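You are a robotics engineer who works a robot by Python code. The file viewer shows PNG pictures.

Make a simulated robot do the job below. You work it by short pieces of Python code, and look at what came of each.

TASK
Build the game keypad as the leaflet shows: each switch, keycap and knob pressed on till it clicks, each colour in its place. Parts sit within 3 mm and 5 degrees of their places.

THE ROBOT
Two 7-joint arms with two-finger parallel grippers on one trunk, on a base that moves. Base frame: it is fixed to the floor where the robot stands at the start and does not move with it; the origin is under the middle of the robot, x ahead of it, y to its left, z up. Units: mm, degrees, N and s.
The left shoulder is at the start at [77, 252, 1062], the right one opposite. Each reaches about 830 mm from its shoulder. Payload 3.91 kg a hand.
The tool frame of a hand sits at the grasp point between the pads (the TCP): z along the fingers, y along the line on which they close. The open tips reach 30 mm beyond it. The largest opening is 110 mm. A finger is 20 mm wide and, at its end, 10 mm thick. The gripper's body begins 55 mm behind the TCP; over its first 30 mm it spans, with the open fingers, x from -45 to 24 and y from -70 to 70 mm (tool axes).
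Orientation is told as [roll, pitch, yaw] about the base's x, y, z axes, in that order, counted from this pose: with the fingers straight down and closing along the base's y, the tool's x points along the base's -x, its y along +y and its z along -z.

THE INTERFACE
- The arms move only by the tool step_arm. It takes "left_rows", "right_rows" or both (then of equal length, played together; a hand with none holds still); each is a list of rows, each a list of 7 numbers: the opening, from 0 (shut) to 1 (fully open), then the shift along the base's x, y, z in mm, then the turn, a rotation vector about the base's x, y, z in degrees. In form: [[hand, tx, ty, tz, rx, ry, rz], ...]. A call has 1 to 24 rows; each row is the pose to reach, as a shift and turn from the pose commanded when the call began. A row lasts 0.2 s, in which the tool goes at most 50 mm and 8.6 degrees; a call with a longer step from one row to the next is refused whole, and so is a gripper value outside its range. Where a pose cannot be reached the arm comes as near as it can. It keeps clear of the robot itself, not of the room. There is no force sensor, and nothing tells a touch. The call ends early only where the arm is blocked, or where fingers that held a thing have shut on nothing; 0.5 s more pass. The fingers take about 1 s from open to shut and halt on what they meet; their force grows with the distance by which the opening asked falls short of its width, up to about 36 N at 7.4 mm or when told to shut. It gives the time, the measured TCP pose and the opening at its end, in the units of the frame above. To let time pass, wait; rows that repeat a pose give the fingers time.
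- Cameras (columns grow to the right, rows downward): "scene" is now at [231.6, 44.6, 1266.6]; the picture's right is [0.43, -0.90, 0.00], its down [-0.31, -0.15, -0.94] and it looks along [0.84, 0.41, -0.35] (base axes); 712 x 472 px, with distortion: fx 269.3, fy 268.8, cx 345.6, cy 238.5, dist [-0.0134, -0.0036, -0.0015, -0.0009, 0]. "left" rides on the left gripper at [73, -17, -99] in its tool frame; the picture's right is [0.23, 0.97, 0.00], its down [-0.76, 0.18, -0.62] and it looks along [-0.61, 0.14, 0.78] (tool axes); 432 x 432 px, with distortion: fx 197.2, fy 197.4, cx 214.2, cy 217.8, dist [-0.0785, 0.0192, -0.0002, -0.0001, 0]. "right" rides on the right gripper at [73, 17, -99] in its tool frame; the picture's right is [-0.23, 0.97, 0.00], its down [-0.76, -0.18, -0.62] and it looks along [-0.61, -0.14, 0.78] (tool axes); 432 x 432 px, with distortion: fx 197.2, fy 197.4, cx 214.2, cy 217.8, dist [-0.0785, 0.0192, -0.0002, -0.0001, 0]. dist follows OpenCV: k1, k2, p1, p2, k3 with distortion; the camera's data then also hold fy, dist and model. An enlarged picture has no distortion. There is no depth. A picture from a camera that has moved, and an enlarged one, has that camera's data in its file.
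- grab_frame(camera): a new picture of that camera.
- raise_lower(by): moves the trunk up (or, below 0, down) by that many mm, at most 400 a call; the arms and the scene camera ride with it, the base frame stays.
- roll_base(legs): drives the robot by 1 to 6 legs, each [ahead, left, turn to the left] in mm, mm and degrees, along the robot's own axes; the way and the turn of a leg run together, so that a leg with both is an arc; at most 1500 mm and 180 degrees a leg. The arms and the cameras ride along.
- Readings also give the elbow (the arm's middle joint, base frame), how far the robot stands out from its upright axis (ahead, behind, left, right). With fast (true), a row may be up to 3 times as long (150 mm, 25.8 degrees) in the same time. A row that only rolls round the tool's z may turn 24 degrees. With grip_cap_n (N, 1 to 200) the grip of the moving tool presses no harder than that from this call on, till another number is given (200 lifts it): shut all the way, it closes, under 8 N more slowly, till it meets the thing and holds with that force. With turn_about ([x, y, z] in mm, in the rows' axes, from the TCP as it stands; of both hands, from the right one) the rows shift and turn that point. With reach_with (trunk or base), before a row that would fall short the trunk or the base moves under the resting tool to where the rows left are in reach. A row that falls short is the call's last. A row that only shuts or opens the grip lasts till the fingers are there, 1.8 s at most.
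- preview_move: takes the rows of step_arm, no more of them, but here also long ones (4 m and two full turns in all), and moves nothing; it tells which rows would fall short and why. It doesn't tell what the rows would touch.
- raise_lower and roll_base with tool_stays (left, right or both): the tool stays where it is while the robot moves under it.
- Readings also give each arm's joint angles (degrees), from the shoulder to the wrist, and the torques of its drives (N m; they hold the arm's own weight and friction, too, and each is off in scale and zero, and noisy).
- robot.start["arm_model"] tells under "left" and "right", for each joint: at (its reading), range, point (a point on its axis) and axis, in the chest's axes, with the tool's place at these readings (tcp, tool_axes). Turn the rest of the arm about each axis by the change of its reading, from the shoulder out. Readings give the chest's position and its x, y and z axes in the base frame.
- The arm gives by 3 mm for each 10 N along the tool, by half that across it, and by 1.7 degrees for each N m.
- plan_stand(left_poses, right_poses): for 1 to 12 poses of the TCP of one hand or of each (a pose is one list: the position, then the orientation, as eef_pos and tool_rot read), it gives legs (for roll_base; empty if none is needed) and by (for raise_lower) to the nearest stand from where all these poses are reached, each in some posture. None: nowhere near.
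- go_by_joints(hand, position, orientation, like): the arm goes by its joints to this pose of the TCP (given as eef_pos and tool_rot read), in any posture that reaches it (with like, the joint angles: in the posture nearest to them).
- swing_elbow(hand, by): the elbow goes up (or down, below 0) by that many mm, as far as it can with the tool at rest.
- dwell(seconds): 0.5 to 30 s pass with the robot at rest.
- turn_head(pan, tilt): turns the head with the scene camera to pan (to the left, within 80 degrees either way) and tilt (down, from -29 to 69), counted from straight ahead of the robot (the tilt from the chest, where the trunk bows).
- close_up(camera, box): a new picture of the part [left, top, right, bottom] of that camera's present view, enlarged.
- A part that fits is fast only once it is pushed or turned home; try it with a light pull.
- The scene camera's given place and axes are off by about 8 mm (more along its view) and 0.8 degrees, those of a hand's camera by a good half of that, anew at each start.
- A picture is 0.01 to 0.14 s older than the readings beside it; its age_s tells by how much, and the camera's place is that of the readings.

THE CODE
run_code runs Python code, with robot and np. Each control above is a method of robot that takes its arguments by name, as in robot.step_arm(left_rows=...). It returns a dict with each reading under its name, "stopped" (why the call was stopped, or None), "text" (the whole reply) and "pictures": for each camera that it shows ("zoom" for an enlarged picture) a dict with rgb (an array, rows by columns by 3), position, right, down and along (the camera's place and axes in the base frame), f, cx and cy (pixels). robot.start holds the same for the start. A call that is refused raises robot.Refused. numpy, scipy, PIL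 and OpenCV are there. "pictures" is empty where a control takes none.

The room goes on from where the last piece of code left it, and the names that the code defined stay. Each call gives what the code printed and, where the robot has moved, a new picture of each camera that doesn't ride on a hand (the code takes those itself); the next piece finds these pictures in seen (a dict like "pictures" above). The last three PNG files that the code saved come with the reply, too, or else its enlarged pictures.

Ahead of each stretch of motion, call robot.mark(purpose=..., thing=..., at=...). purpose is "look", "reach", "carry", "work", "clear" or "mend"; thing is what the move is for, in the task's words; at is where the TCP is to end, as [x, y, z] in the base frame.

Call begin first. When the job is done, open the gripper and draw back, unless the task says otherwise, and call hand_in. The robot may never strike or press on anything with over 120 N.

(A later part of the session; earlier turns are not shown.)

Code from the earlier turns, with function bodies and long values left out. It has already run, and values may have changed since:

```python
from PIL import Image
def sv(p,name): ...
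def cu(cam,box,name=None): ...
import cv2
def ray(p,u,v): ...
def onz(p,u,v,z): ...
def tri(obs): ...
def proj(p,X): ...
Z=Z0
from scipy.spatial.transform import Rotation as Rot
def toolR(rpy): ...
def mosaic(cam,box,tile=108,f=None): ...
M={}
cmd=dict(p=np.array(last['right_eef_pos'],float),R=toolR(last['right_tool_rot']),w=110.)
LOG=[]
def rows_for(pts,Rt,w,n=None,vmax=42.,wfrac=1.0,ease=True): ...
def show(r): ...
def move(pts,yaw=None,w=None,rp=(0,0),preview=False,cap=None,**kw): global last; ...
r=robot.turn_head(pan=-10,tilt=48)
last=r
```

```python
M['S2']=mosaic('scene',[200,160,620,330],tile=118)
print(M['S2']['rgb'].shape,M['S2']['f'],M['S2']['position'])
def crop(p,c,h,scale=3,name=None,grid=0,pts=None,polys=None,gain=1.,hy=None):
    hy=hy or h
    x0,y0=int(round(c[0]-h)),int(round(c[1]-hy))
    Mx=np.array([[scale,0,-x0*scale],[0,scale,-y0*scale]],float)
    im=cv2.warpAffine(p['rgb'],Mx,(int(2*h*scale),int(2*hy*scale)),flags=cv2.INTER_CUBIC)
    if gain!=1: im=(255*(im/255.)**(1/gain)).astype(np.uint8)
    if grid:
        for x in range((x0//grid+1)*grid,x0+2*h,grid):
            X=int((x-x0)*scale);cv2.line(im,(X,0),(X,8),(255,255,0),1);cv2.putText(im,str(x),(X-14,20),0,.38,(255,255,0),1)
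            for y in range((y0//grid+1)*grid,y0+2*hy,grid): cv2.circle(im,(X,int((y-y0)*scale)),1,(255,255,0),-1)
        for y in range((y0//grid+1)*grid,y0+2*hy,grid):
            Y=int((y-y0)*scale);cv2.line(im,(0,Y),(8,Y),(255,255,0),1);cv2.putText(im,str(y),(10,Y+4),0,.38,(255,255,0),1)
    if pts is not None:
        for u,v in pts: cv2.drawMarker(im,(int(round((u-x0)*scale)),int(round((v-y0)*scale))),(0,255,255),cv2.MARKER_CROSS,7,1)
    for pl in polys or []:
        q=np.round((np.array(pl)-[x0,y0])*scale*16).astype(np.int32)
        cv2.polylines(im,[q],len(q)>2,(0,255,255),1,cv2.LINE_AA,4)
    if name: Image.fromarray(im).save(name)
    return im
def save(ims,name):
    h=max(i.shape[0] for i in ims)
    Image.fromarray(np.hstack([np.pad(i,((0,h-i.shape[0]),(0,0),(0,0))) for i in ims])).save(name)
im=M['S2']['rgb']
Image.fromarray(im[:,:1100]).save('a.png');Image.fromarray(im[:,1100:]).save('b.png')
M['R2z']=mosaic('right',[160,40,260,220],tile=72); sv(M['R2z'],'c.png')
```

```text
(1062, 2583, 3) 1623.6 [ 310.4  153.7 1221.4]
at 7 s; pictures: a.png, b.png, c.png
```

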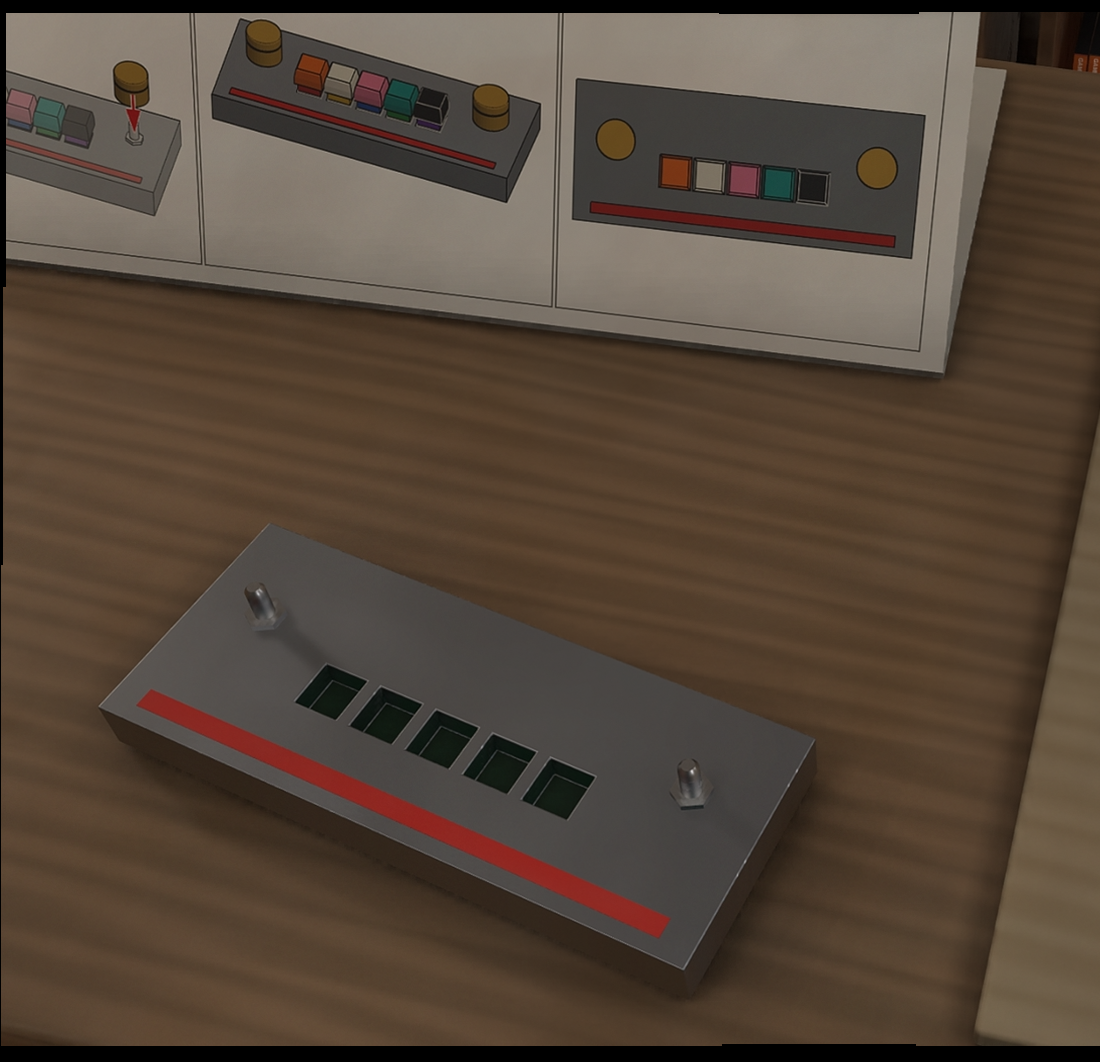

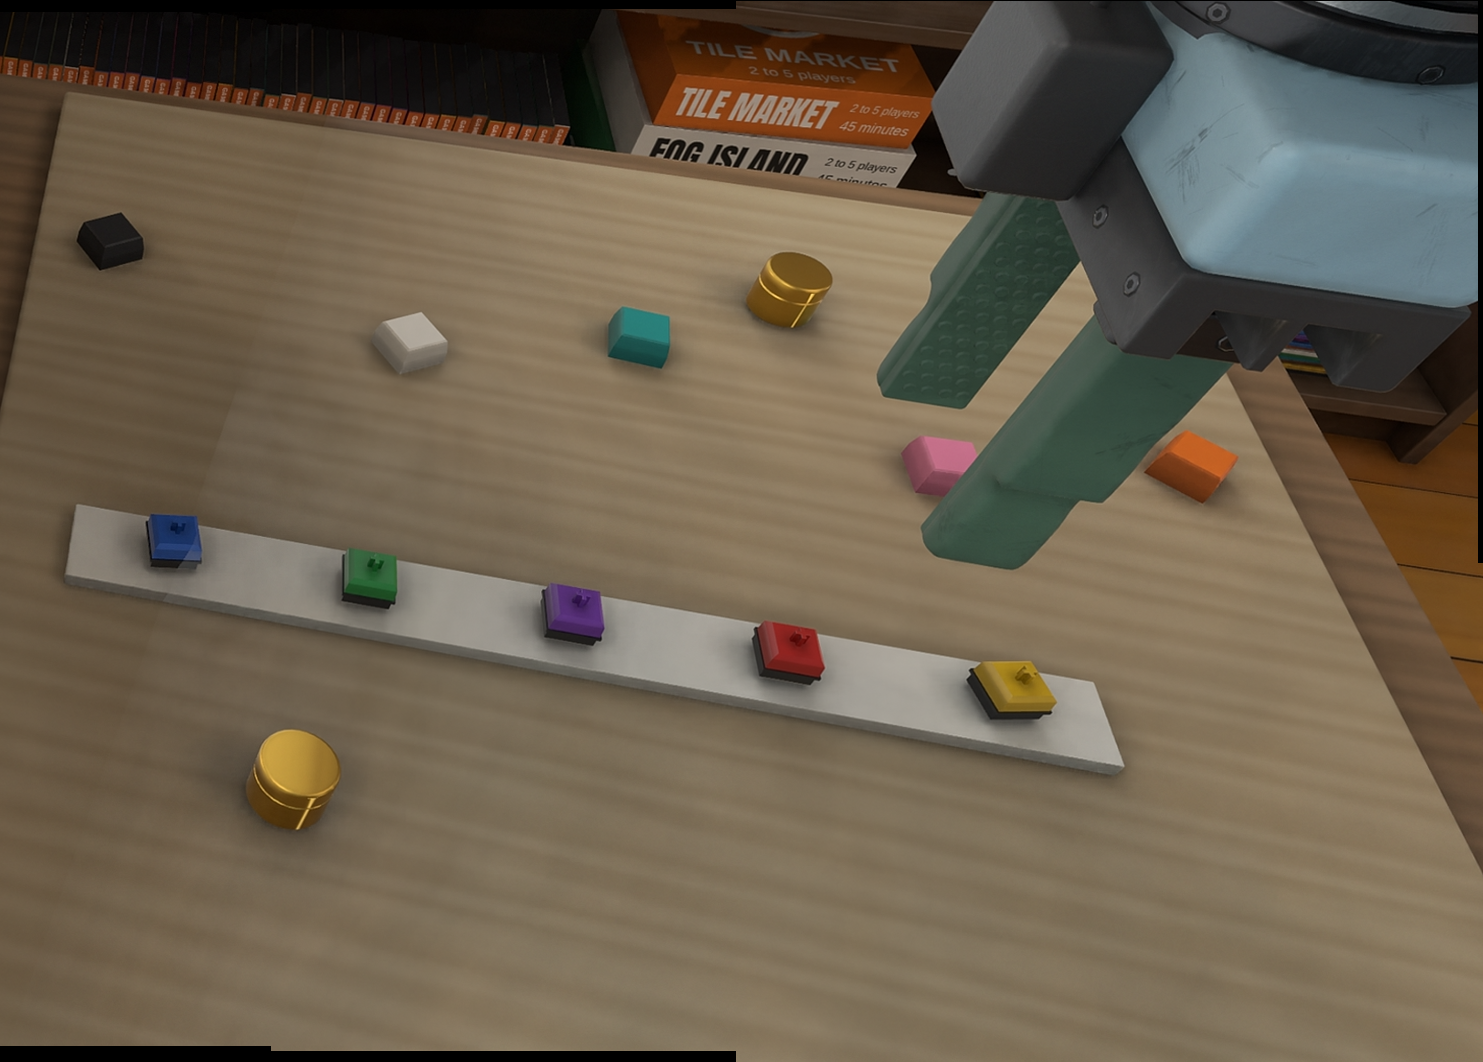

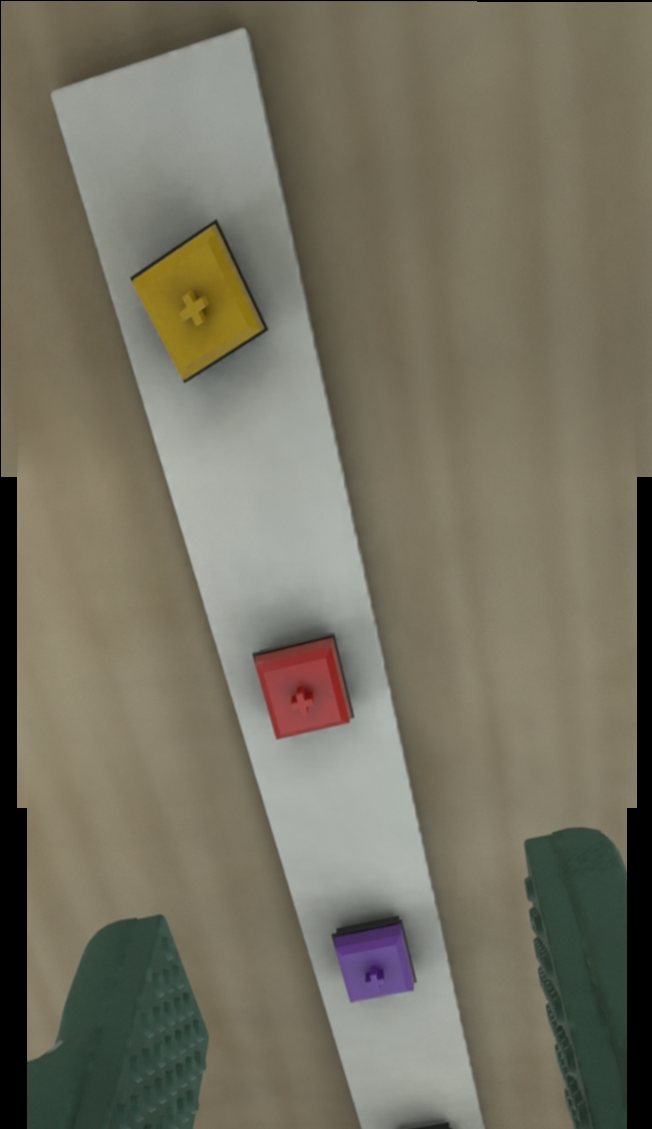

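```python
OBS={
'S2':dict(A=(99,707),B=(270,523),C=(814,740),D=(684,969),sFL=(136,705),sBL=(150,689),sBR=(670,918),sFR=(659,938),LB=(1177,505),LF=(1165,575),RB=(2193,682),RF=(2224,767),blue=(1278,525),green=(1476,562),purple=(1682,597),red=(1901,635),yellow=(2127,673)),
'R1':dict(D=(1355,236),A=(1744,420),C=(1238,417),sFR=(1370,260),sBR=(1360,275),sFL=(1717,424),sBL=(1706,436),RF=(277,441),RB=(289,503),LF=(972,555),LB=(958,610),yellow=(341,501),red=(488,523),purple=(631,546),green=(767,568),blue=(898,590)),
'L1':dict(D=(251,101),C=(128,332),B=(637,799),A=(772,658),sFR=(276,153),sBR=(265,173),sFL=(742,647),sBL=(731,658)),
'R2z':dict(RB=(52,95),RF=(246,28),yellow=(193,308),red=(302,702),purple=(374,979)),
'R2':dict(green=(714,842),purple=(678,708),red=(630,525),yellow=(558,266),RB=(464,123),RF=(594,80))}
def sheet(items,name,cols=9,h=14,scale=6):
    ims=[]
    for k,n,c in items:
        im=crop(M[k],c,h,scale,pts=[c],gain=1.4);cv2.putText(im,k+':'+n,(2,12),0,.45,(255,255,0),1);ims.append(im)
    while len(ims)%cols: ims.append(ims[0]*0)
    Image.fromarray(np.vstack([np.hstack(ims[i:i+cols]) for i in range(0,len(ims),cols)])).save(name)
sheet([(k,n,c) for k in OBS for n,c in OBS[k].items()],'a.png')
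save([crop(M['S2'],(2112,690),60,6,gain=1.5),crop(M['S2'],(1888,652),60,6,gain=1.5)],'b.png')
save([crop(M['R2z'],(150,980),110,3,gain=1.5,grid=20),crop(M['R2z'],(550,900),110,3,gain=1.5,grid=20)],'c.png')
```

```text
at 7 s; pictures: a.png, b.png, c.png
```

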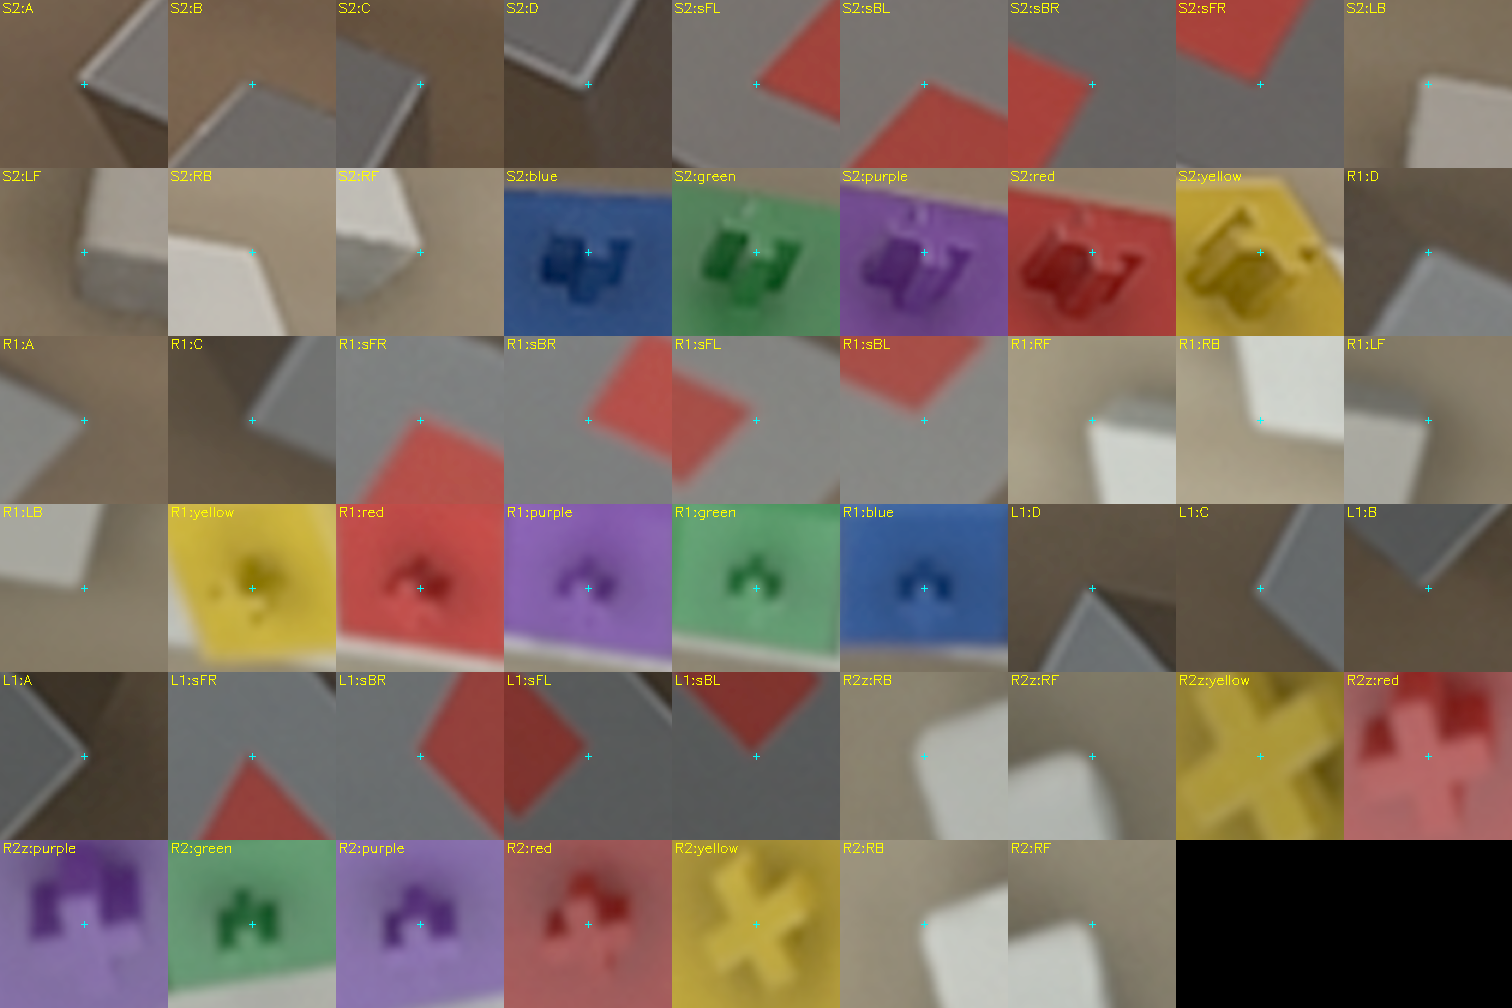

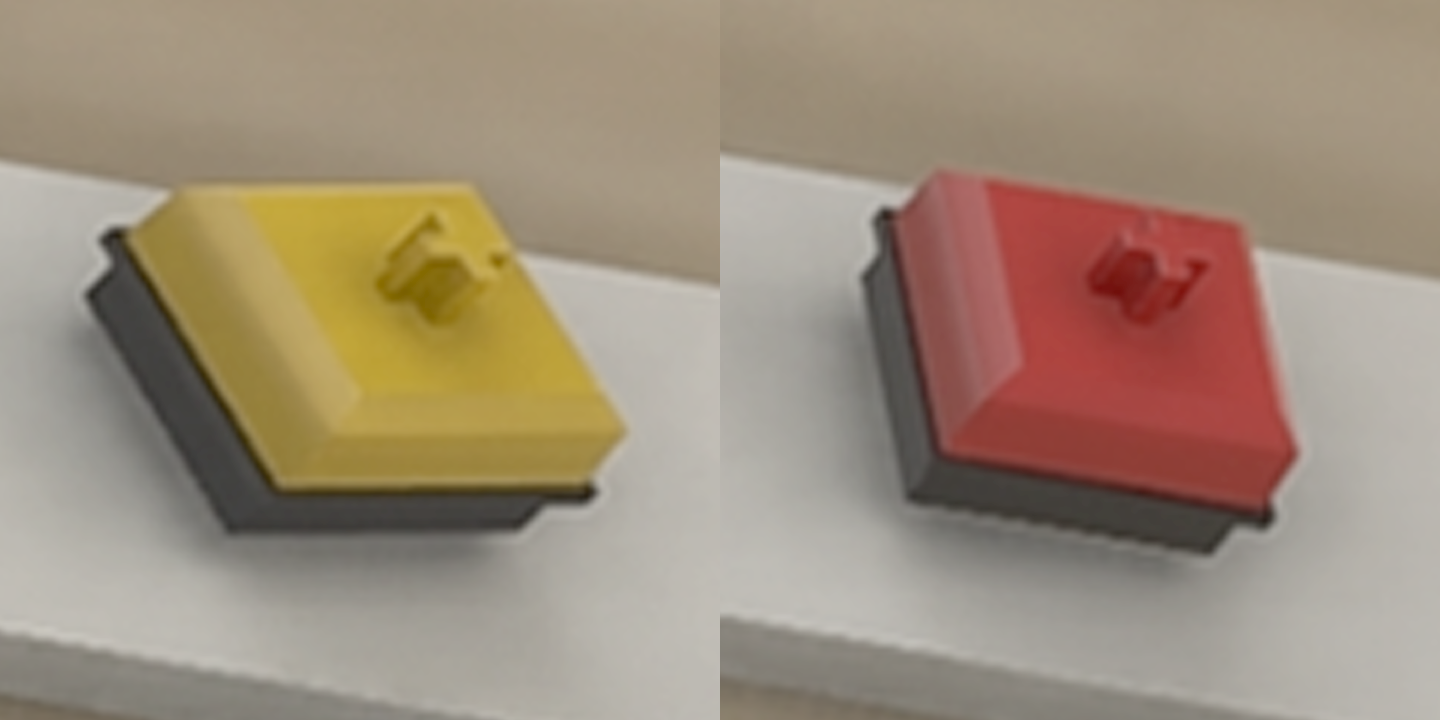

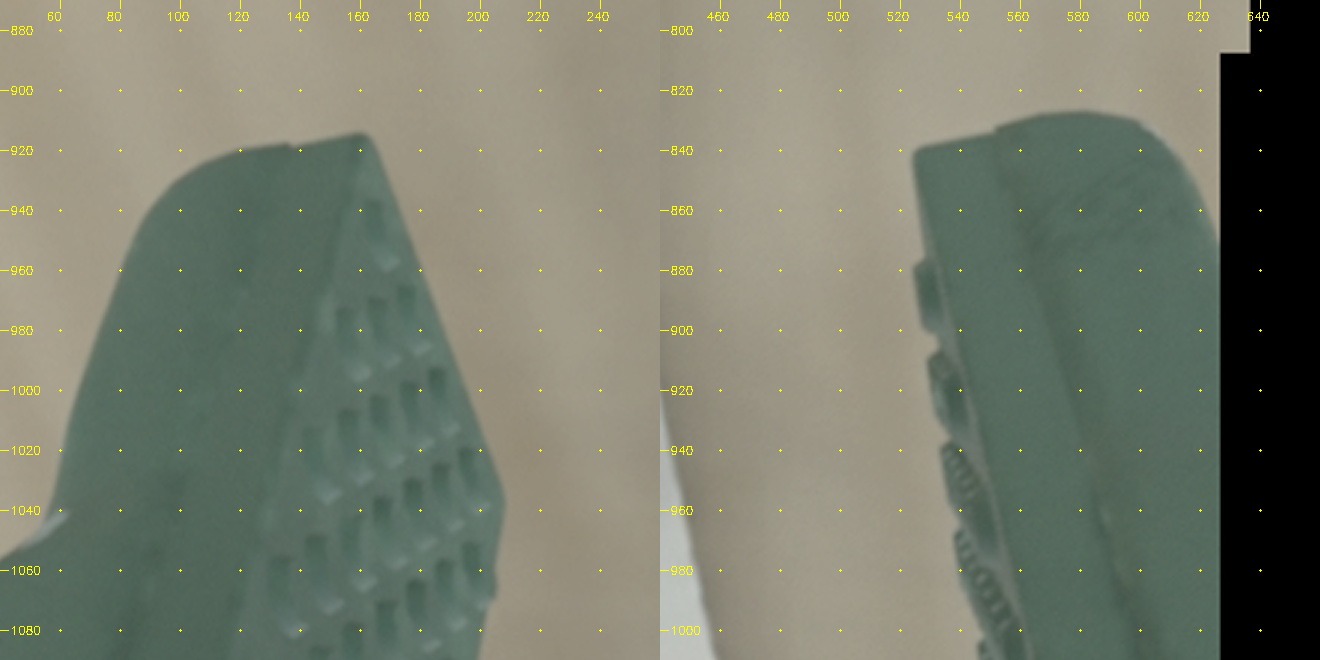

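```python
from scipy.optimize import least_squares
def camR(p): 
    U,_,Vt=np.linalg.svd(np.stack([p['right'],p['down'],p['along']],1));return U@Vt
def rv(v): return Rot.from_rotvec(v,degrees=True).as_matrix()
def pj(p,Rc,tc,X):
    c=(np.atleast_2d(X)-tc)@Rc
    return np.stack([c[:,0]/c[:,2]*p['f']+p['cx'],c[:,1]/c[:,2]*p['f']+p['cy']],1)
for k in ['R1','R2','R2z']:
    Rt=toolR(M[k]['rpy']);print(Rt.T@(M[k]['position']-M[k]['tcp']),(Rt.T@camR(M[k])).T.round(4).tolist())
Rm0=Rot.from_matrix([toolR(M[k]['rpy']).T@camR(M[k]) for k in ['R1','R2','R2z']]).mean().as_matrix()
tm0=np.mean([toolR(M[k]['rpy']).T@(M[k]['position']-M[k]['tcp']) for k in ['R1','R2','R2z']],0)
OBS['S2'].update(blue=(1278.5,523),green=(1476,559.5),purple=(1683,594.5),red=(1901.5,633.5),yellow=(2127.5,672))
OBS['R1'].update(yellow=(340,503),red=(487.5,525),purple=(631,548),green=(767,569.5),blue=(898.5,592.5),RB=(288.5,505))
OBS['R2z'].update(red=(302,704.5),purple=(376,982.5));OBS['R2'].update(green=(714.5,846),purple=(678.5,712),red=(630,527))
FO={'R2z':(44,{(1,-1):(163,913),(-1,-1):(209,1037),(1,1):(524,839)}),'R1':(110,{(1,-1):(491,552),(-1,-1):(548,658),(1,1):(1294,389),(-1,1):(1292,520)}),'S2':(44,{(-1,-1):(1982,396),(1,-1):(2066,409)})}
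def Rz(a): return rv([0,0,a])
SW=['blue','green','purple','red','yellow']
spec=dict(rm=(np.zeros(3),.45),tm=(np.zeros(3),4),rl=(np.zeros(3),.5),tl=(np.zeros(3),5),rs=(np.zeros(3),.8),ts=(np.zeros(3),8),
 r1=(np.zeros(3),.1),t1=(np.zeros(3),.6),r2=(np.zeros(3),.1),t2=(np.zeros(3),.4),
 kp=([548,266,855,65.7],100),kd=([88,35],10),st=([78,26,31],10),sp=([590,-85,835,77],100),sd=([150,12],20),
 sw=([615,30,600,-28,590,-87,577,-145,563,-203],100),swz=([850],100),fg=([9.5,0,30],[1,.7,.5]))
def solve(spec,fun,**kw):
    ks=list(spec);x0=np.concatenate([np.array(spec[k][0],float) for k in ks]);sg=np.concatenate([np.broadcast_to(spec[k][1],len(spec[k][0])) for k in ks])
    ix=np.cumsum([0]+[len(spec[k][0]) for k in ks])
    un=lambda x:{k:x[ix[i]:ix[i+1]] for i,k in enumerate(ks)}
    s=least_squares(lambda x:np.r_[fun(un(x)),(x-x0)/sg],x0,**kw)
    return un(s.x),un(np.sqrt(np.diag(np.linalg.inv(s.jac.T@s.jac)))),s
def world(v):
    P={};Rk=Rz(v['kp'][3]);a,b=v['kd'];c,d,e=v['st']
    for n,q in dict(A=(a,b),B=(a,-b),C=(-a,-b),D=(-a,b),sFL=(c,e),sBL=(c,d),sBR=(-c,d),sFR=(-c,e)).items(): P[n]=v['kp'][:3]+Rk@[*q,0]
    a,b=v['sd']
    for n,q in dict(LF=(a,b),LB=(a,-b),RB=(-a,-b),RF=(-a,b)).items(): P[n]=v['sp'][:3]+Rz(v['sp'][3])@[*q,0]
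    for i,n in enumerate(SW): P[n]=np.r_[v['sw'][2*i:2*i+2],v['swz']]
    return P
def tools(v):
    return {'R1':(rv(v['r1'])@toolR(M['R1']['rpy']),M['R1']['tcp']+v['t1']),'R2':(rv(v['r2'])@toolR(M['R2']['rpy']),(M['R2']['tcp']+M['R2z']['tcp'])/2+v['t2'])}
def cams(v):
    T=tools(v);Rm=rv(v['rm'])@Rm0;tm=tm0+v['tm']
    C={k:(R@Rm,t+R@tm) for k,(R,t) in T.items()};C['R2z']=C['R2']
    C['L1']=(rv(v['rl'])@camR(M['L1']),M['L1']['position']+v['tl']);C['S2']=(rv(v['rs'])@camR(M['S2']),M['S2']['position']+v['ts'])
    return C
def fun(v):
    P=world(v);C=cams(v);T=tools(v);res=[]
    for k in OBS:
        res.append((pj(M[k],*C[k],np.array([P[n] for n in OBS[k]]))-(np.array(list(OBS[k].values()))-.5)).ravel()/.8)
    for k,(w,o) in FO.items():
        R,t=T['R1' if k=='R1' else 'R2']
        for (sx,sy),uv in o.items():
            res.append((pj(M[k],*C[k],t+R@[sx*v['fg'][0],sy*(w/2+v['fg'][1]),v['fg'][2]])[0]-uv)/1.5)
    return np.concatenate(res)
V,Sg,s=solve(spec,fun)
for k in V: print(k,V[k],Sg[k])
print(fun(V).round(1))
```

```text
[ 74.99  17.05 -96.3 ] [[-0.2292, 0.9734, 0.0004], [-0.7611, -0.1789, -0.6235], [-0.6068, -0.1432, 0.7818]]
[ 73.43  15.98 -97.86] [[-0.2254, 0.9743, -0.0006], [-0.762, -0.1767, -0.623], [-0.6071, -0.14, 0.7822]]
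[ 73.16  17.8  -96.96] [[-0.2269, 0.9739, -0.0012], [-0.7616, -0.1782, -0.6231], [-0.6071, -0.1404, 0.7821]]
rm [ 0.63  0.07 -0.24] [0.12 0.15 0.1 ]
tm [-0.08  0.86 -2.89] [0.4  0.38 0.68]
rl [-0.27 -0.04  0.25] [0.25 0.3  0.15]
tl [-2.21 -3.84  5.37] [2.43 2.47 1.62]
rs [-0.46  0.42 -0.21] [0.1  0.18 0.12]
ts [-8.36 -4.08  8.23] [1.34 1.07 1.33]
r1 [ 0.01  0.04 -0.01] [0.09 0.09 0.08]
t1 [-0.16  0.01 -0.17] [0.54 0.53 0.53]
r2 [ 0.01 -0.05 -0.03] [0.09 0.09 0.08]
t2 [0.11 0.03 0.02] [0.38 0.38 0.38]
kp [557.4  266.82 843.04  65.18] [1.14 1.23 1.45 0.12]
kd [94.57 37.47] [0.47 0.19]
st [84.94 26.78 32.64] [0.43 0.18 0.2 ]
sp [594.54 -90.52 838.13  76.69] [0.52 0.48 0.89 0.13]
sd [149.47  14.9 ] [0.39 0.08]
sw [ 623.22   24.8   608.76  -32.24  595.39  -89.96  581.25 -148.86  567.69
 -208.06] [0.66 0.55 0.55 0.49 0.48 0.45 0.45 0.46 0.47 0.55]
swz [852.79] [0.8]
fg [ 9.75  0.65 30.13] [0.09 0.15 0.49]
[-0.9 -1.3 -1.4  0.4  0.2 -0.5 -1.3  0.1  1.  -0.1  1.3  0.4  0.7  0.9
  0.3 -0.  -0.8 -0.6  1.1  0.4 -0.2 -0.3  0.3 -0.4  0.2 -0.   0.4  0.4
 -0.7  0.7 -0.5  0.3  0.7  0.3  1.2  0.6  1.1  1.3  0.8  0.3 -0.9 -0.5
 -1.  -0.2 -0.  -1.2 -1.3 -0.5  0.3  0.5  0.7 -1.6  0.8  0.3 -0.2 -0.7
 -0.6 -0.2 -0.4  0.5 -0.6  0.8  0.1  0.3  0.2 -0.  -0.3  0.3  0.2  0.4
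 -0.8  0.1  0.6  0.5 -0.3  0.3  0.4 -0.9  0.3 -1.  -0.1  0.3  0.8 -0.4
  2.1  1.3  1.2  1.4  1.1 -0.5  0.7 -0.4 -0.   0.6 -1.1  0.2 -1.7  0.5
 -2.1 -1.2 -2.  -0.4 -2.5 -1.2  0.2  0.   0.4  0.7 -0.6  0.5  0.1 -0.5
 -0.1 -0.1  0.2 -0.8  0.3 -0.3  0.6 -0.5 -1.  -0.4]
at 7 s; pictures: none, as the robot has not moved
```

```python
print(M['R2']['position'],M['R2z']['position'],M['R2']['tcp'],M['R2z']['tcp'])
spec['kd']=([95,37.5],.05);spec['sd']=([150,15],.1)
V,Sg,s=solve(spec,fun)
for k in V: print(k,V[k],Sg[k])
print(np.std(fun(V)))
C=cams(V);Wp=world(V)
Rm=rv(V['rm'])@Rm0;tm=tm0+V['tm'];print('tm',tm)
# x along the strip (left +), y toward robot (+ front)
obsY=[('top',-1,-1,472,183),('top',-1,1,598,390),('top',1,1,360,395),('sh',1,-1,183,187),('sh',1,1,330,432),('sh',-1,1,628,428),('wb',1,-1,127,237),('wb',1,1,278,487),('wb',-1,1,585,485),('ft',1,-1,113,225),('fb',1,-1,98,240),('ft',-1,1,598,490),('fb',-1,1,588,502),('bot',1,-1,84,293),('bot',1,1,227,531),('bot',-1,1,520,528)]
obsR=[('top',-1,-1,1243,222),('top',-1,1,1283,412),('top',1,1,1020,365),('top',1,-1,988,181),('sh',1,-1,940,170),('sh',1,1,985,400),('sh',-1,1,1300,455),('wb',1,-1,893,218),('wb',1,1,943,452),('wb',-1,1,1263,510),('bot',1,-1,862,275),('bot',1,1,908,498),('bot',-1,1,1210,555)]
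def f2(v):
    L=dict(top=v['top'],sh=v['sh'],wb=(v['sh'][0],v['fl'][2]),ft=(v['fl'][0],v['fl'][2]),fb=v['fl'][:2],bot=(v['bot'][0],0))
    res=[]
    for nm,ob,org in (('yellow',obsY,(2052,630)),('red',obsR,(1828-120,592))):
        c=np.r_[v[nm][:2],v['z0']]
        for l,sx,sy,u,w in ob:
            X=c+Rz(v[nm][2])@[sx*L[l][0],sy*L[l][0],L[l][1]]
            res.append((pj(M['S2'],*C['S2'],X)[0]-(np.array([u,w])/6+org))/.5)
        for k in ('S2','R2z','R1'): res.append((pj(M[k],*C[k],c+[0,0,v['h'][0]])[0]-np.array(OBS[k][nm])+.5)/.7)
    c=np.r_[v['yellow'][:2],v['z0']]
    for sx,sy,u,w in [(-1,-1,130,278),(-1,1,216,219.5),(1,1,267.5,329),(1,-1,184,382)]:
        res.append((pj(M['R2z'],*C['R2z'],c+Rz(v['yellow'][2])@[sx*v['fl'][0],sy*v['fl'][0],v['fl'][2]])[0]-[u,w])/1)
    return np.concatenate(res)
V2,S2g,_=solve(dict(top=([6,11],5),sh=([7.5,9],5),fl=([7.8,5,6],5),bot=([7],5),h=([15],5),z0=([V['sp'][2]],.5),yellow=([567,-208,92],10),red=([581,-149,77],10)),f2)
for k in V2: print(k,V2[k],S2g[k])
print(np.std(f2(V2)))
```

```text
[ 539.3 -209.6 1062.1] [ 536.7 -208.1 1061.4] [ 572.9 -142.3  964.3] [ 572.  -141.5  964.5]
rm [ 0.61  0.11 -0.25] [0.11 0.14 0.1 ]
tm [ 0.03  0.82 -3.29] [0.39 0.36 0.59]
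rl [-0.26  0.07  0.24] [0.25 0.29 0.15]
tl [-1.69 -2.19  6.53] [2.35 1.96 1.29]
rs [-0.42  0.48 -0.2 ] [0.08 0.17 0.12]
ts [-8.81 -3.65  9.27] [1.19 0.91 1.16]
r1 [ 0.03  0.03 -0.01] [0.09 0.09 0.08]
t1 [-0.28  0.15  0.18] [0.53 0.49 0.48]
r2 [-0.01 -0.06 -0.03] [0.09 0.09 0.08]
t2 [ 0.16 -0.04 -0.14] [0.38 0.37 0.37]
kp [557.55 268.06 842.31  65.19] [0.91 0.47 0.93 0.12]
kd [94.99 37.53] [0.05 0.04]
st [85.3  26.85 32.74] [0.1  0.13 0.13]
sp [594.75 -90.54 837.37  76.68] [0.49 0.45 0.74 0.13]
sd [149.97  14.97] [0.09 0.06]
sw [ 623.45   25.14  608.92  -32.06  595.52  -89.93  581.35 -149.    567.77
 -208.4 ] [0.63 0.48 0.53 0.46 0.47 0.43 0.45 0.42 0.46 0.43]
swz [852.21] [0.7]
fg [ 9.78  0.76 30.15] [0.09 0.12 0.49]
0.7966747026561941
tm [  73.89   17.76 -100.33]
top [ 5.84 10.04] [0.04 0.1 ]
sh [7.21 8.71] [0.03 0.11]
fl [7.78 3.49 4.43] [0.03 0.15 0.1 ]
bot [7.] [0.04]
h [13.45] [0.16]
z0 [838.87] [0.09]
yellow [ 567.78 -208.57   90.76] [0.04 0.05 0.2 ]
red [ 581.05 -149.24   76.34] [0.06 0.06 0.28]
1.0321205834085025
at 7 s; pictures: none, as the robot has not moved
```

```python
from scipy.ndimage import map_coordinates, gaussian_filter
ZT=30.15
def frus(h0,z0,h1,z1,c=(0,0)):
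    h0=np.broadcast_to(h0,2);h1=np.broadcast_to(h1,2);S=[(1,1),(-1,1),(-1,-1),(1,-1)]
    return np.array([[c[0]+a*h0[0],c[1]+b*h0[1],z0] for a,b in S]+[[c[0]+a*h1[0],c[1]+b*h1[1],z1] for a,b in S],float)
def planes(v):
    c=v.mean(0);N=[];D=[]
    for f in [(0,1,2),(4,5,6),(0,1,5),(1,2,6),(2,3,7),(3,0,4)]:
        n=np.cross(v[f[1]]-v[f[0]],v[f[2]]-v[f[0]]);n/=np.linalg.norm(n)
        if n@(c-v[f[0]])>0:n=-n
        N.append(n);D.append(n@v[f[0]])
    return np.array(N),np.array(D)
def hidden(X,cam,v,grow=-.03):
    N,D=planes(v);a=X@N.T-D-grow;b=(cam-X)@N.T
    with np.errstate(all='ignore'): t=-a/b
    lo=np.where(b<0,t,0).max(1);hi=np.where(b>0,t,1).min(1)
    return (np.maximum(lo,0)<np.minimum(hi,1))
def ring(v): return [(v[i],v[(i+1)%4]) for i in range(4)]
def sample(edges,step=.6,m=.8):
    X=[];T=[];I=[]
    for i,(a,b) in enumerate(edges):
        L=np.linalg.norm(b-a)
        for u in np.linspace(m,L-m,max(1,int((L-2*m)/step)+1)): X.append(a+(b-a)*u/L);T.append((b-a)/L);I.append(i)
    return np.array(X),np.array(T),np.array(I)
def sw_model(fl=7.78,sh=7.21,zs=10.2,tp=5.84,zt=11.55,zf=5.95,bd=6.97):
    so=[frus(bd,1.5,bd,5),frus(fl,5,fl,zf),frus(sh,zf,sh,zs),frus(sh,zs,tp,zt),frus(2.1,zt,2.1,15)]
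    ed=ring(so[1][:4])+ring(so[1][4:])+ring(so[2][:4])+ring(so[2][4:])+ring(so[3][4:])+ring(so[0][:4])+[(so[2][i],so[2][i+4]) for i in range(4)]
    return dict(so=so,ed=ed)
def fingers(w):
    return [frus((11,6),-60,(11,6),ZT+.5,(0,s*(w/2+5.6))) for s in(1,-1)]+[frus((12,10),-60,(12,10),5,(0,s*(w/2+9.6))) for s in(1,-1)]+[frus((36,72),-90,(36,72),-54,(-10.5,0))]
def campose(p):
    Rt=toolR(p['rpy']);return Rt@Rm,p['tcp']+Rt@tm
def occl(p): 
    Rt=toolR(p['rpy']);return [f@Rt.T+p['tcp'] for f in fingers(p['w'])]
def poseR(q): return (rv([q[4],q[5],0]) if len(q)>4 else np.eye(3))@Rz(q[3])
def visible(p,cam,mod,q,occ,step):
    X,T,I=mod['XT'] if 'XT' in mod else sample(mod['ed'],step)
    R=poseR(q);Xw=X@R.T+q[:3];ok=np.ones(len(X),bool)
    for so in mod['so']: ok&=~hidden(Xw,cam[1],so@R.T+q[:3])
    for so in occ: ok&=~hidden(Xw,cam[1],so)
    uv=pj(p,*cam,Xw);H,W=p['rgb'].shape[:2]
    ok&=(uv[:,0]>12)&(uv[:,1]>12)&(uv[:,0]<W-12)&(uv[:,1]<H-12)&((Xw-cam[1])@cam[0][:,2]>10)
    return X[ok],T[ok],I[ok]
def search(p,uv,nr,r):
    if 'g' not in p: p['g']=[gaussian_filter(np.sqrt(p['rgb'][...,c].astype(np.float32)+10)*20,.7) for c in range(3)]
    s=np.arange(-r,r+.01,.25);tg=np.stack([-nr[:,1],nr[:,0]],1);G=0
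    for c in range(3):
        pr=0
        for o in(-2,0,2):
            P=uv[:,None]+nr[:,None]*s[None,:,None]+tg[:,None]*o
            pr=pr+map_coordinates(p['g'][c],[P[...,1],P[...,0]],order=1,mode='nearest')/3
        G=G+gaussian_filter(pr,(0,2),order=(0,1),mode='nearest')**2
    G=np.sqrt(G)*4
    pk=np.zeros_like(G);m=(G[:,1:-1]>=G[:,:-2])&(G[:,1:-1]>G[:,2:]);pk[:,1:-1]=G[:,1:-1]*m
    j=np.argmax(np.sqrt(pk)*np.exp(-.5*(s/(r*.7))**2),1);i=np.arange(len(j));g=pk[i,j];j=np.clip(j,1,len(s)-2)
    den=G[i,j-1]-2*G[i,j]+G[i,j+1];d=s[j]+.25*np.clip(.5*(G[i,j-1]-G[i,j+1])/np.where(abs(den)<1e-9,1,den),-1,1)
    return d,g
def fit(p,mod,q0,sig=(5,5,.01,10),cam=None,occ=None,rs=(12,7,4,2.5,2.5),step=.6,gmin=1.2,prior=None):
    cam=cam or campose(p);occ=occl(p) if occ is None else occ
    q=np.array(q0,float);pr=q.copy() if prior is None else np.array(prior,float);sig=np.array(sig,float)
    for r in rs:
        md=mod(q,cam) if callable(mod) else mod
        X,T,I=visible(p,cam,md,q,occ,step);R=poseR(q)
        uv=pj(p,*cam,X@R.T+q[:3]);t=pj(p,*cam,(X+.1*T)@R.T+q[:3])-uv;t/=np.linalg.norm(t,axis=1)[:,None];nr=np.stack([-t[:,1],t[:,0]],1)
        d,g=search(p,uv,nr,r);ok=g>gmin;tgt=(uv+nr*d[:,None])[ok];X=X[ok];nr=nr[ok];wt=np.minimum(g[ok]/8,1)**.5
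        e=lambda q:((pj(p,*cam,X@poseR(q).T+q[:3])-tgt)*nr).sum(1)
        sc=max(.6,r/4)
        f=lambda q:np.r_[(lambda x:wt*np.sign(x)*np.sqrt(np.log1p((x/sc)**2)))(e(q))*.4,(q-pr)/sig]
        q=least_squares(f,q,x_scale=np.minimum(sig,1)).x
    E=e(q);fit.info=(len(E),round(float(np.median(abs(E))),2));fit.E=(E,I[ok])
    return q
def overlay(p,items,c=None,h=100,scale=4,cam=None,occ=None,gain=1.3,hy=None):
    cam=cam or campose(p);occ=occl(p) if occ is None else occ
    if c is None: c=pj(p,*cam,np.array(items[0][1][:3])+[0,0,6])[0]
    im=crop(p,c,h,scale,gain=gain,hy=hy);o=np.array([int(round(c[0]-h)),int(round(c[1]-(hy or h)))])
    for mod,q in items:
        md=mod(q,cam) if callable(mod) else mod
        X,T,I=visible(p,cam,md,np.array(q,float),occ,.7)
        for u in (pj(p,*cam,X@poseR(q).T+q[:3])-o)*scale: cv2.circle(im,(int(u[0]*16),int(u[1]*16)),14,(0,255,255),-1,cv2.LINE_AA,4)
    return im
SWM=sw_model();ZS=837.37
for k in('R2','R2z'):
    M[k]['w']=44;R_,t_=tools(V)['R2'];M[k]['tcp_raw']=M[k].get('tcp_raw',M[k]['tcp'])
PS={};ims=[]
for n,y in dict(yellow=91,red=76,purple=74).items():
    q=fit(M['R2z'],SWM,[*Wp[n][:2],ZS,y],cam=C['R2']);print(n,q,fit.info);ims.append(overlay(M['R2z'],[(SWM,q)],cam=C['R2'],h=90,scale=3))
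save(ims,'a.png');ims=[]
for n,y in dict(yellow=91,red=76,purple=74,green=76,blue=84).items():
    q=fit(M['S2'],SWM,[*Wp[n][:2],ZS,y],cam=C['S2'],occ=[],rs=(6,4,2.5,2));PS[n]=q;print(n,q,fit.info);ims.append(overlay(M['S2'],[(SWM,q)],cam=C['S2'],occ=[],h=48,scale=4))
save(ims,'b.png')
```

```text
yellow [ 567.85 -208.5   837.37   90.49] (274, 0.49)
red [ 581.4  -149.25  837.37   76.41] (334, 0.45)
purple [595.7  -90.27 837.37  76.44] (337, 0.4)
yellow [ 567.65 -208.52  837.37   90.49] (355, 0.32)
red [ 581.05 -149.11  837.37   76.8 ] (354, 0.4)
purple [595.26 -89.99 837.37  76.59] (356, 0.35)
green [608.9  -32.26 837.37  76.63] (356, 0.31)
blue [623.56  25.06 837.37  86.54] (356, 0.27)
at 7 s; pictures: a.png, b.png
```

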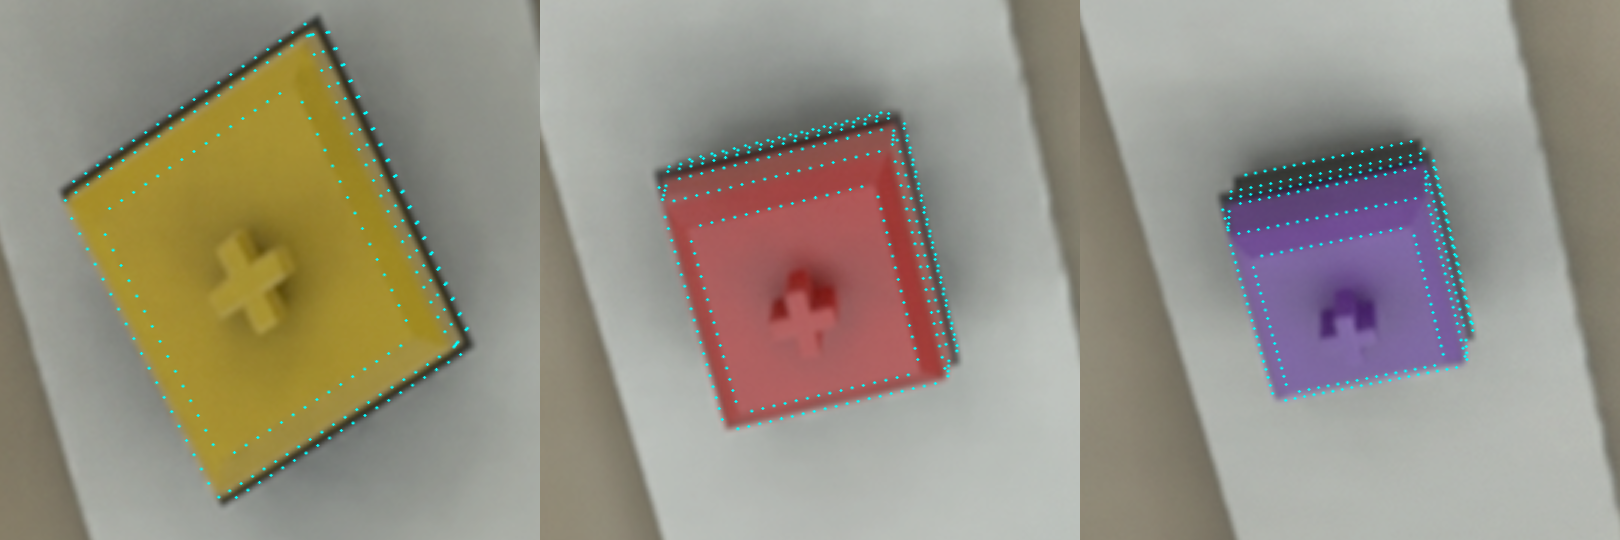

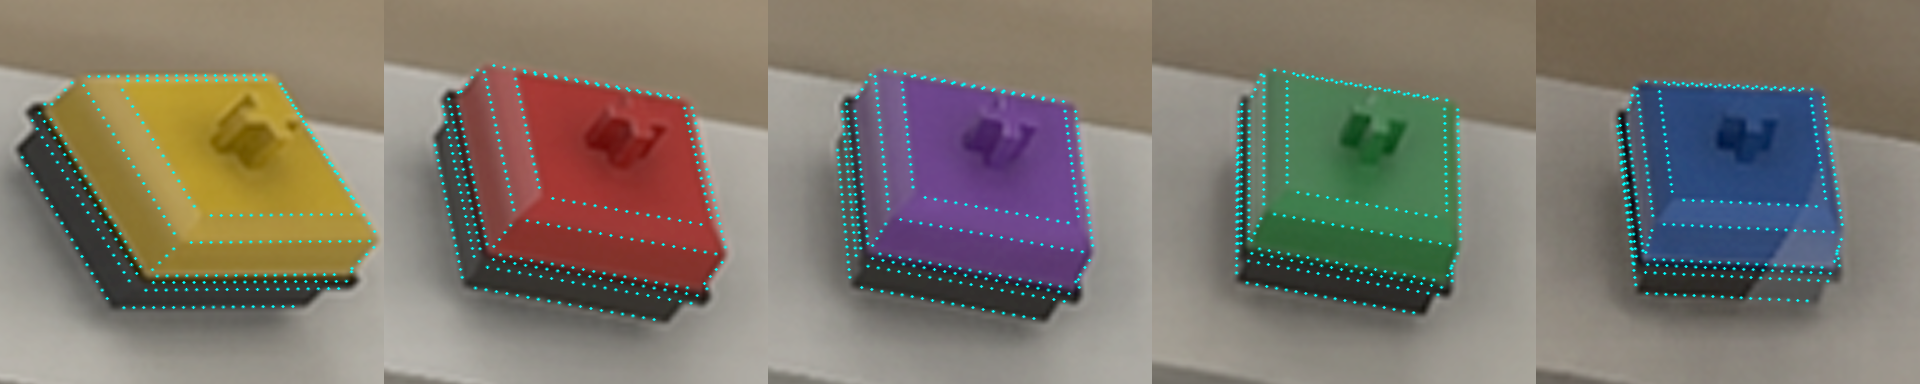

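```python
KP=V['kp'].copy()
def onplane(p,cam,uv,z):
    d=cam[0]@[(uv[0]-p['cx'])/p['f'],(uv[1]-p['cy'])/p['f'],1];return cam[1]+d*(z-cam[1][2])/d[2]
for uv in [(326,663),(366,681),(336,720),(294,702),(551,757),(597,776),(569,820),(522,799),(436,709),(478,727),(448,769),(405,749)]:
    print(Rz(-KP[3])@(onplane(M['S2'],C['S2'],uv,KP[2])-KP[:3]))
def tri2(obs):
    A=np.zeros((3,3));b=np.zeros(3)
    for p,cam,uv in obs:
        d=cam[0]@[(uv[0]-p['cx'])/p['f'],(uv[1]-p['cy'])/p['f'],1];d/=np.linalg.norm(d);Mm=np.eye(3)-np.outer(d,d);A+=Mm;b+=Mm@cam[1]
    return np.linalg.solve(A,b)
def topview(p,cam,q,ext,res=8,z=0):
    xs=np.arange(ext[0],ext[1],1/res);ys=np.arange(ext[2],ext[3],1/res);gx,gy=np.meshgrid(-xs,ys)
    X=np.stack([gx.ravel(),gy.ravel(),np.full(gx.size,z)],1)@Rz(q[3]).T+q[:3];uv=pj(p,*cam,X).astype(np.float32)
    im=cv2.remap(p['rgb'],uv[:,0].reshape(gx.shape),uv[:,1].reshape(gx.shape),cv2.INTER_CUBIC)
    return (255*(im/255.)**(1/1.5)).astype(np.uint8)
Image.fromarray(np.vstack([topview(M[k],C[k],KP,(-100,100,-25,40),res=8) for k in('S2','L1')])).save('a.png')
save([crop(M['S2'],(560,788),50,6,gain=2,grid=20),crop(M['S2'],(690,785),40,7,gain=1.6,grid=20),crop(M['L1'],(243,322),40,7,gain=1.6,grid=20)],'b.png')
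```

```text
[45.34 -1.57 -0.  ]
[30.96 -1.23  0.  ]
[30.55 13.28  0.  ]
[45.17 13.31  0.  ]
[-31.19  -1.74   0.  ]
[-45.99  -1.84   0.  ]
[-46.29  13.15   0.  ]
[-31.21  12.96   0.  ]
[ 7.07 -1.64  0.  ]
[-7.19 -1.55  0.  ]
[-7.44 13.47  0.  ]
[ 7.17 13.08  0.  ]
at 7 s; pictures: a.png, b.png
```

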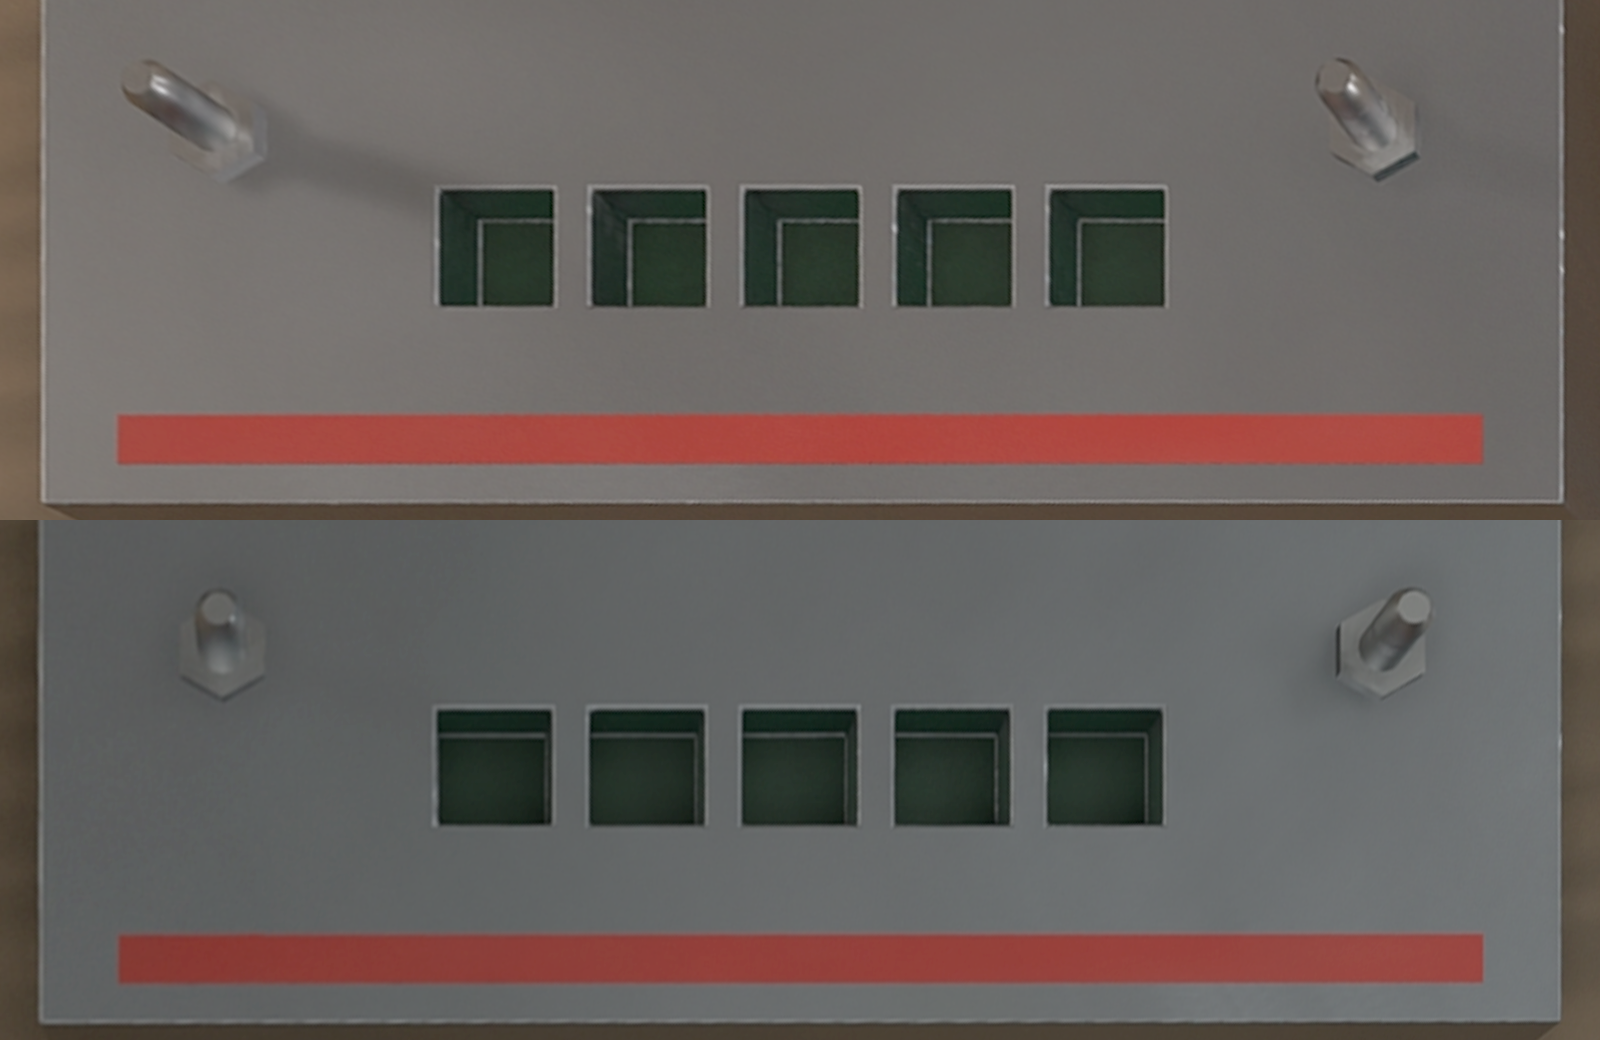

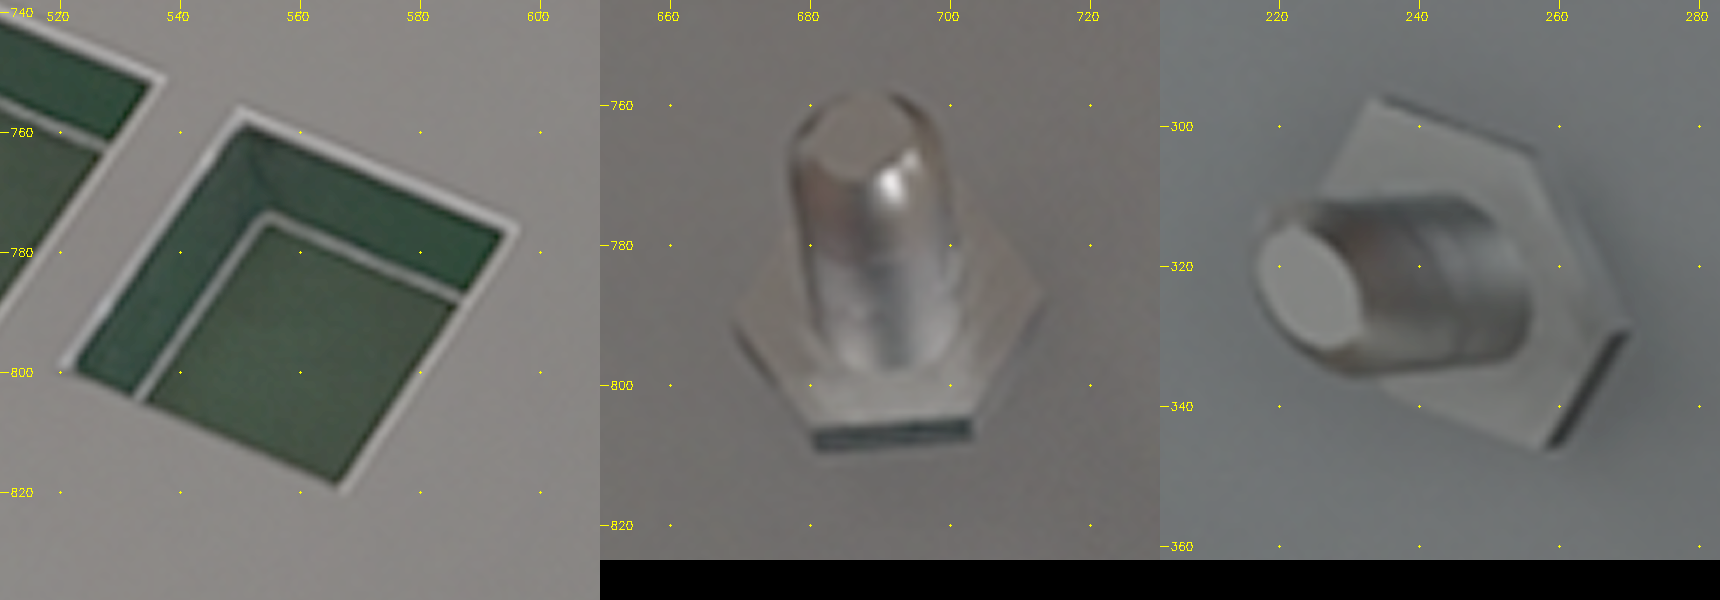

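```python
R_,t_=tools(V)['R2'];cmd['p']=t_.copy();cmd['R']=toolR([-0.15,0,76.0])
def snap(name,box=(150,120,270,250),tile=72):
    p=mosaic('right',list(box),tile=tile);p['w']=last['right_width'];p['cmd']=cmd['p'].copy();p['cmdR']=cmd['R'].copy();M[name]=p;return p
STRIP=dict(so=[],ed=ring(frus((150,14.95),0,1,1)[:4]));STRIP['XT']=sample(STRIP['ed'],1.0)
def place_so(mod,q): return [s@poseR(q).T+np.array(q[:3]) for s in mod['so']]
robot.mark(purpose='reach',thing='red switch',at=[581.3,-149.2,874])
move([[581.3,-149.2,888]],yaw=76.5,w=27)
p=snap('red1',(150,90,280,250))
q=fit(p,SWM,PS['red']);print(q,fit.info,q[:3]-p['tcp'])
q2=fit(p,SWM,PS['red'],sig=(5,5,5,10));print(q2,fit.info)
qs=fit(p,STRIP,V['sp'],sig=(3,3,5,2),occ=occl(p)+sum([place_so(SWM,PS[n]) for n in SW],[]));print(qs,fit.info)
save([overlay(p,[(SWM,q),(STRIP,qs)],h=330,scale=1.5)],'a.png')
```

```text
t 8.7 pos [582.1, -147.9, 887.4] rot [0.0, 0.2, 76.4] w 27.1 | cmd [ 581.3 -149.2  888. ] | stop None None
   q [117.4, 72.3, -81.7, 118.9, 90.5, -94.1, -20.0] tq [12.48, 0.83, 6.37, 1.2, 0.01, -0.13, 0.0] chest [146.6, 140.3, 1071.7]
   extra {"right joints allow a turn about the tool's z of": [190.0, -150.0]}
[ 581.34 -149.01  837.37   76.69] (334, 0.7) [ -0.76  -1.11 -50.03]
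[ 581.53 -148.58  836.37   76.69] (334, 0.51)
[595.16 -90.63 837.65  76.61] (209, 0.06)
at 9 s; pictures: scene, a.png
```

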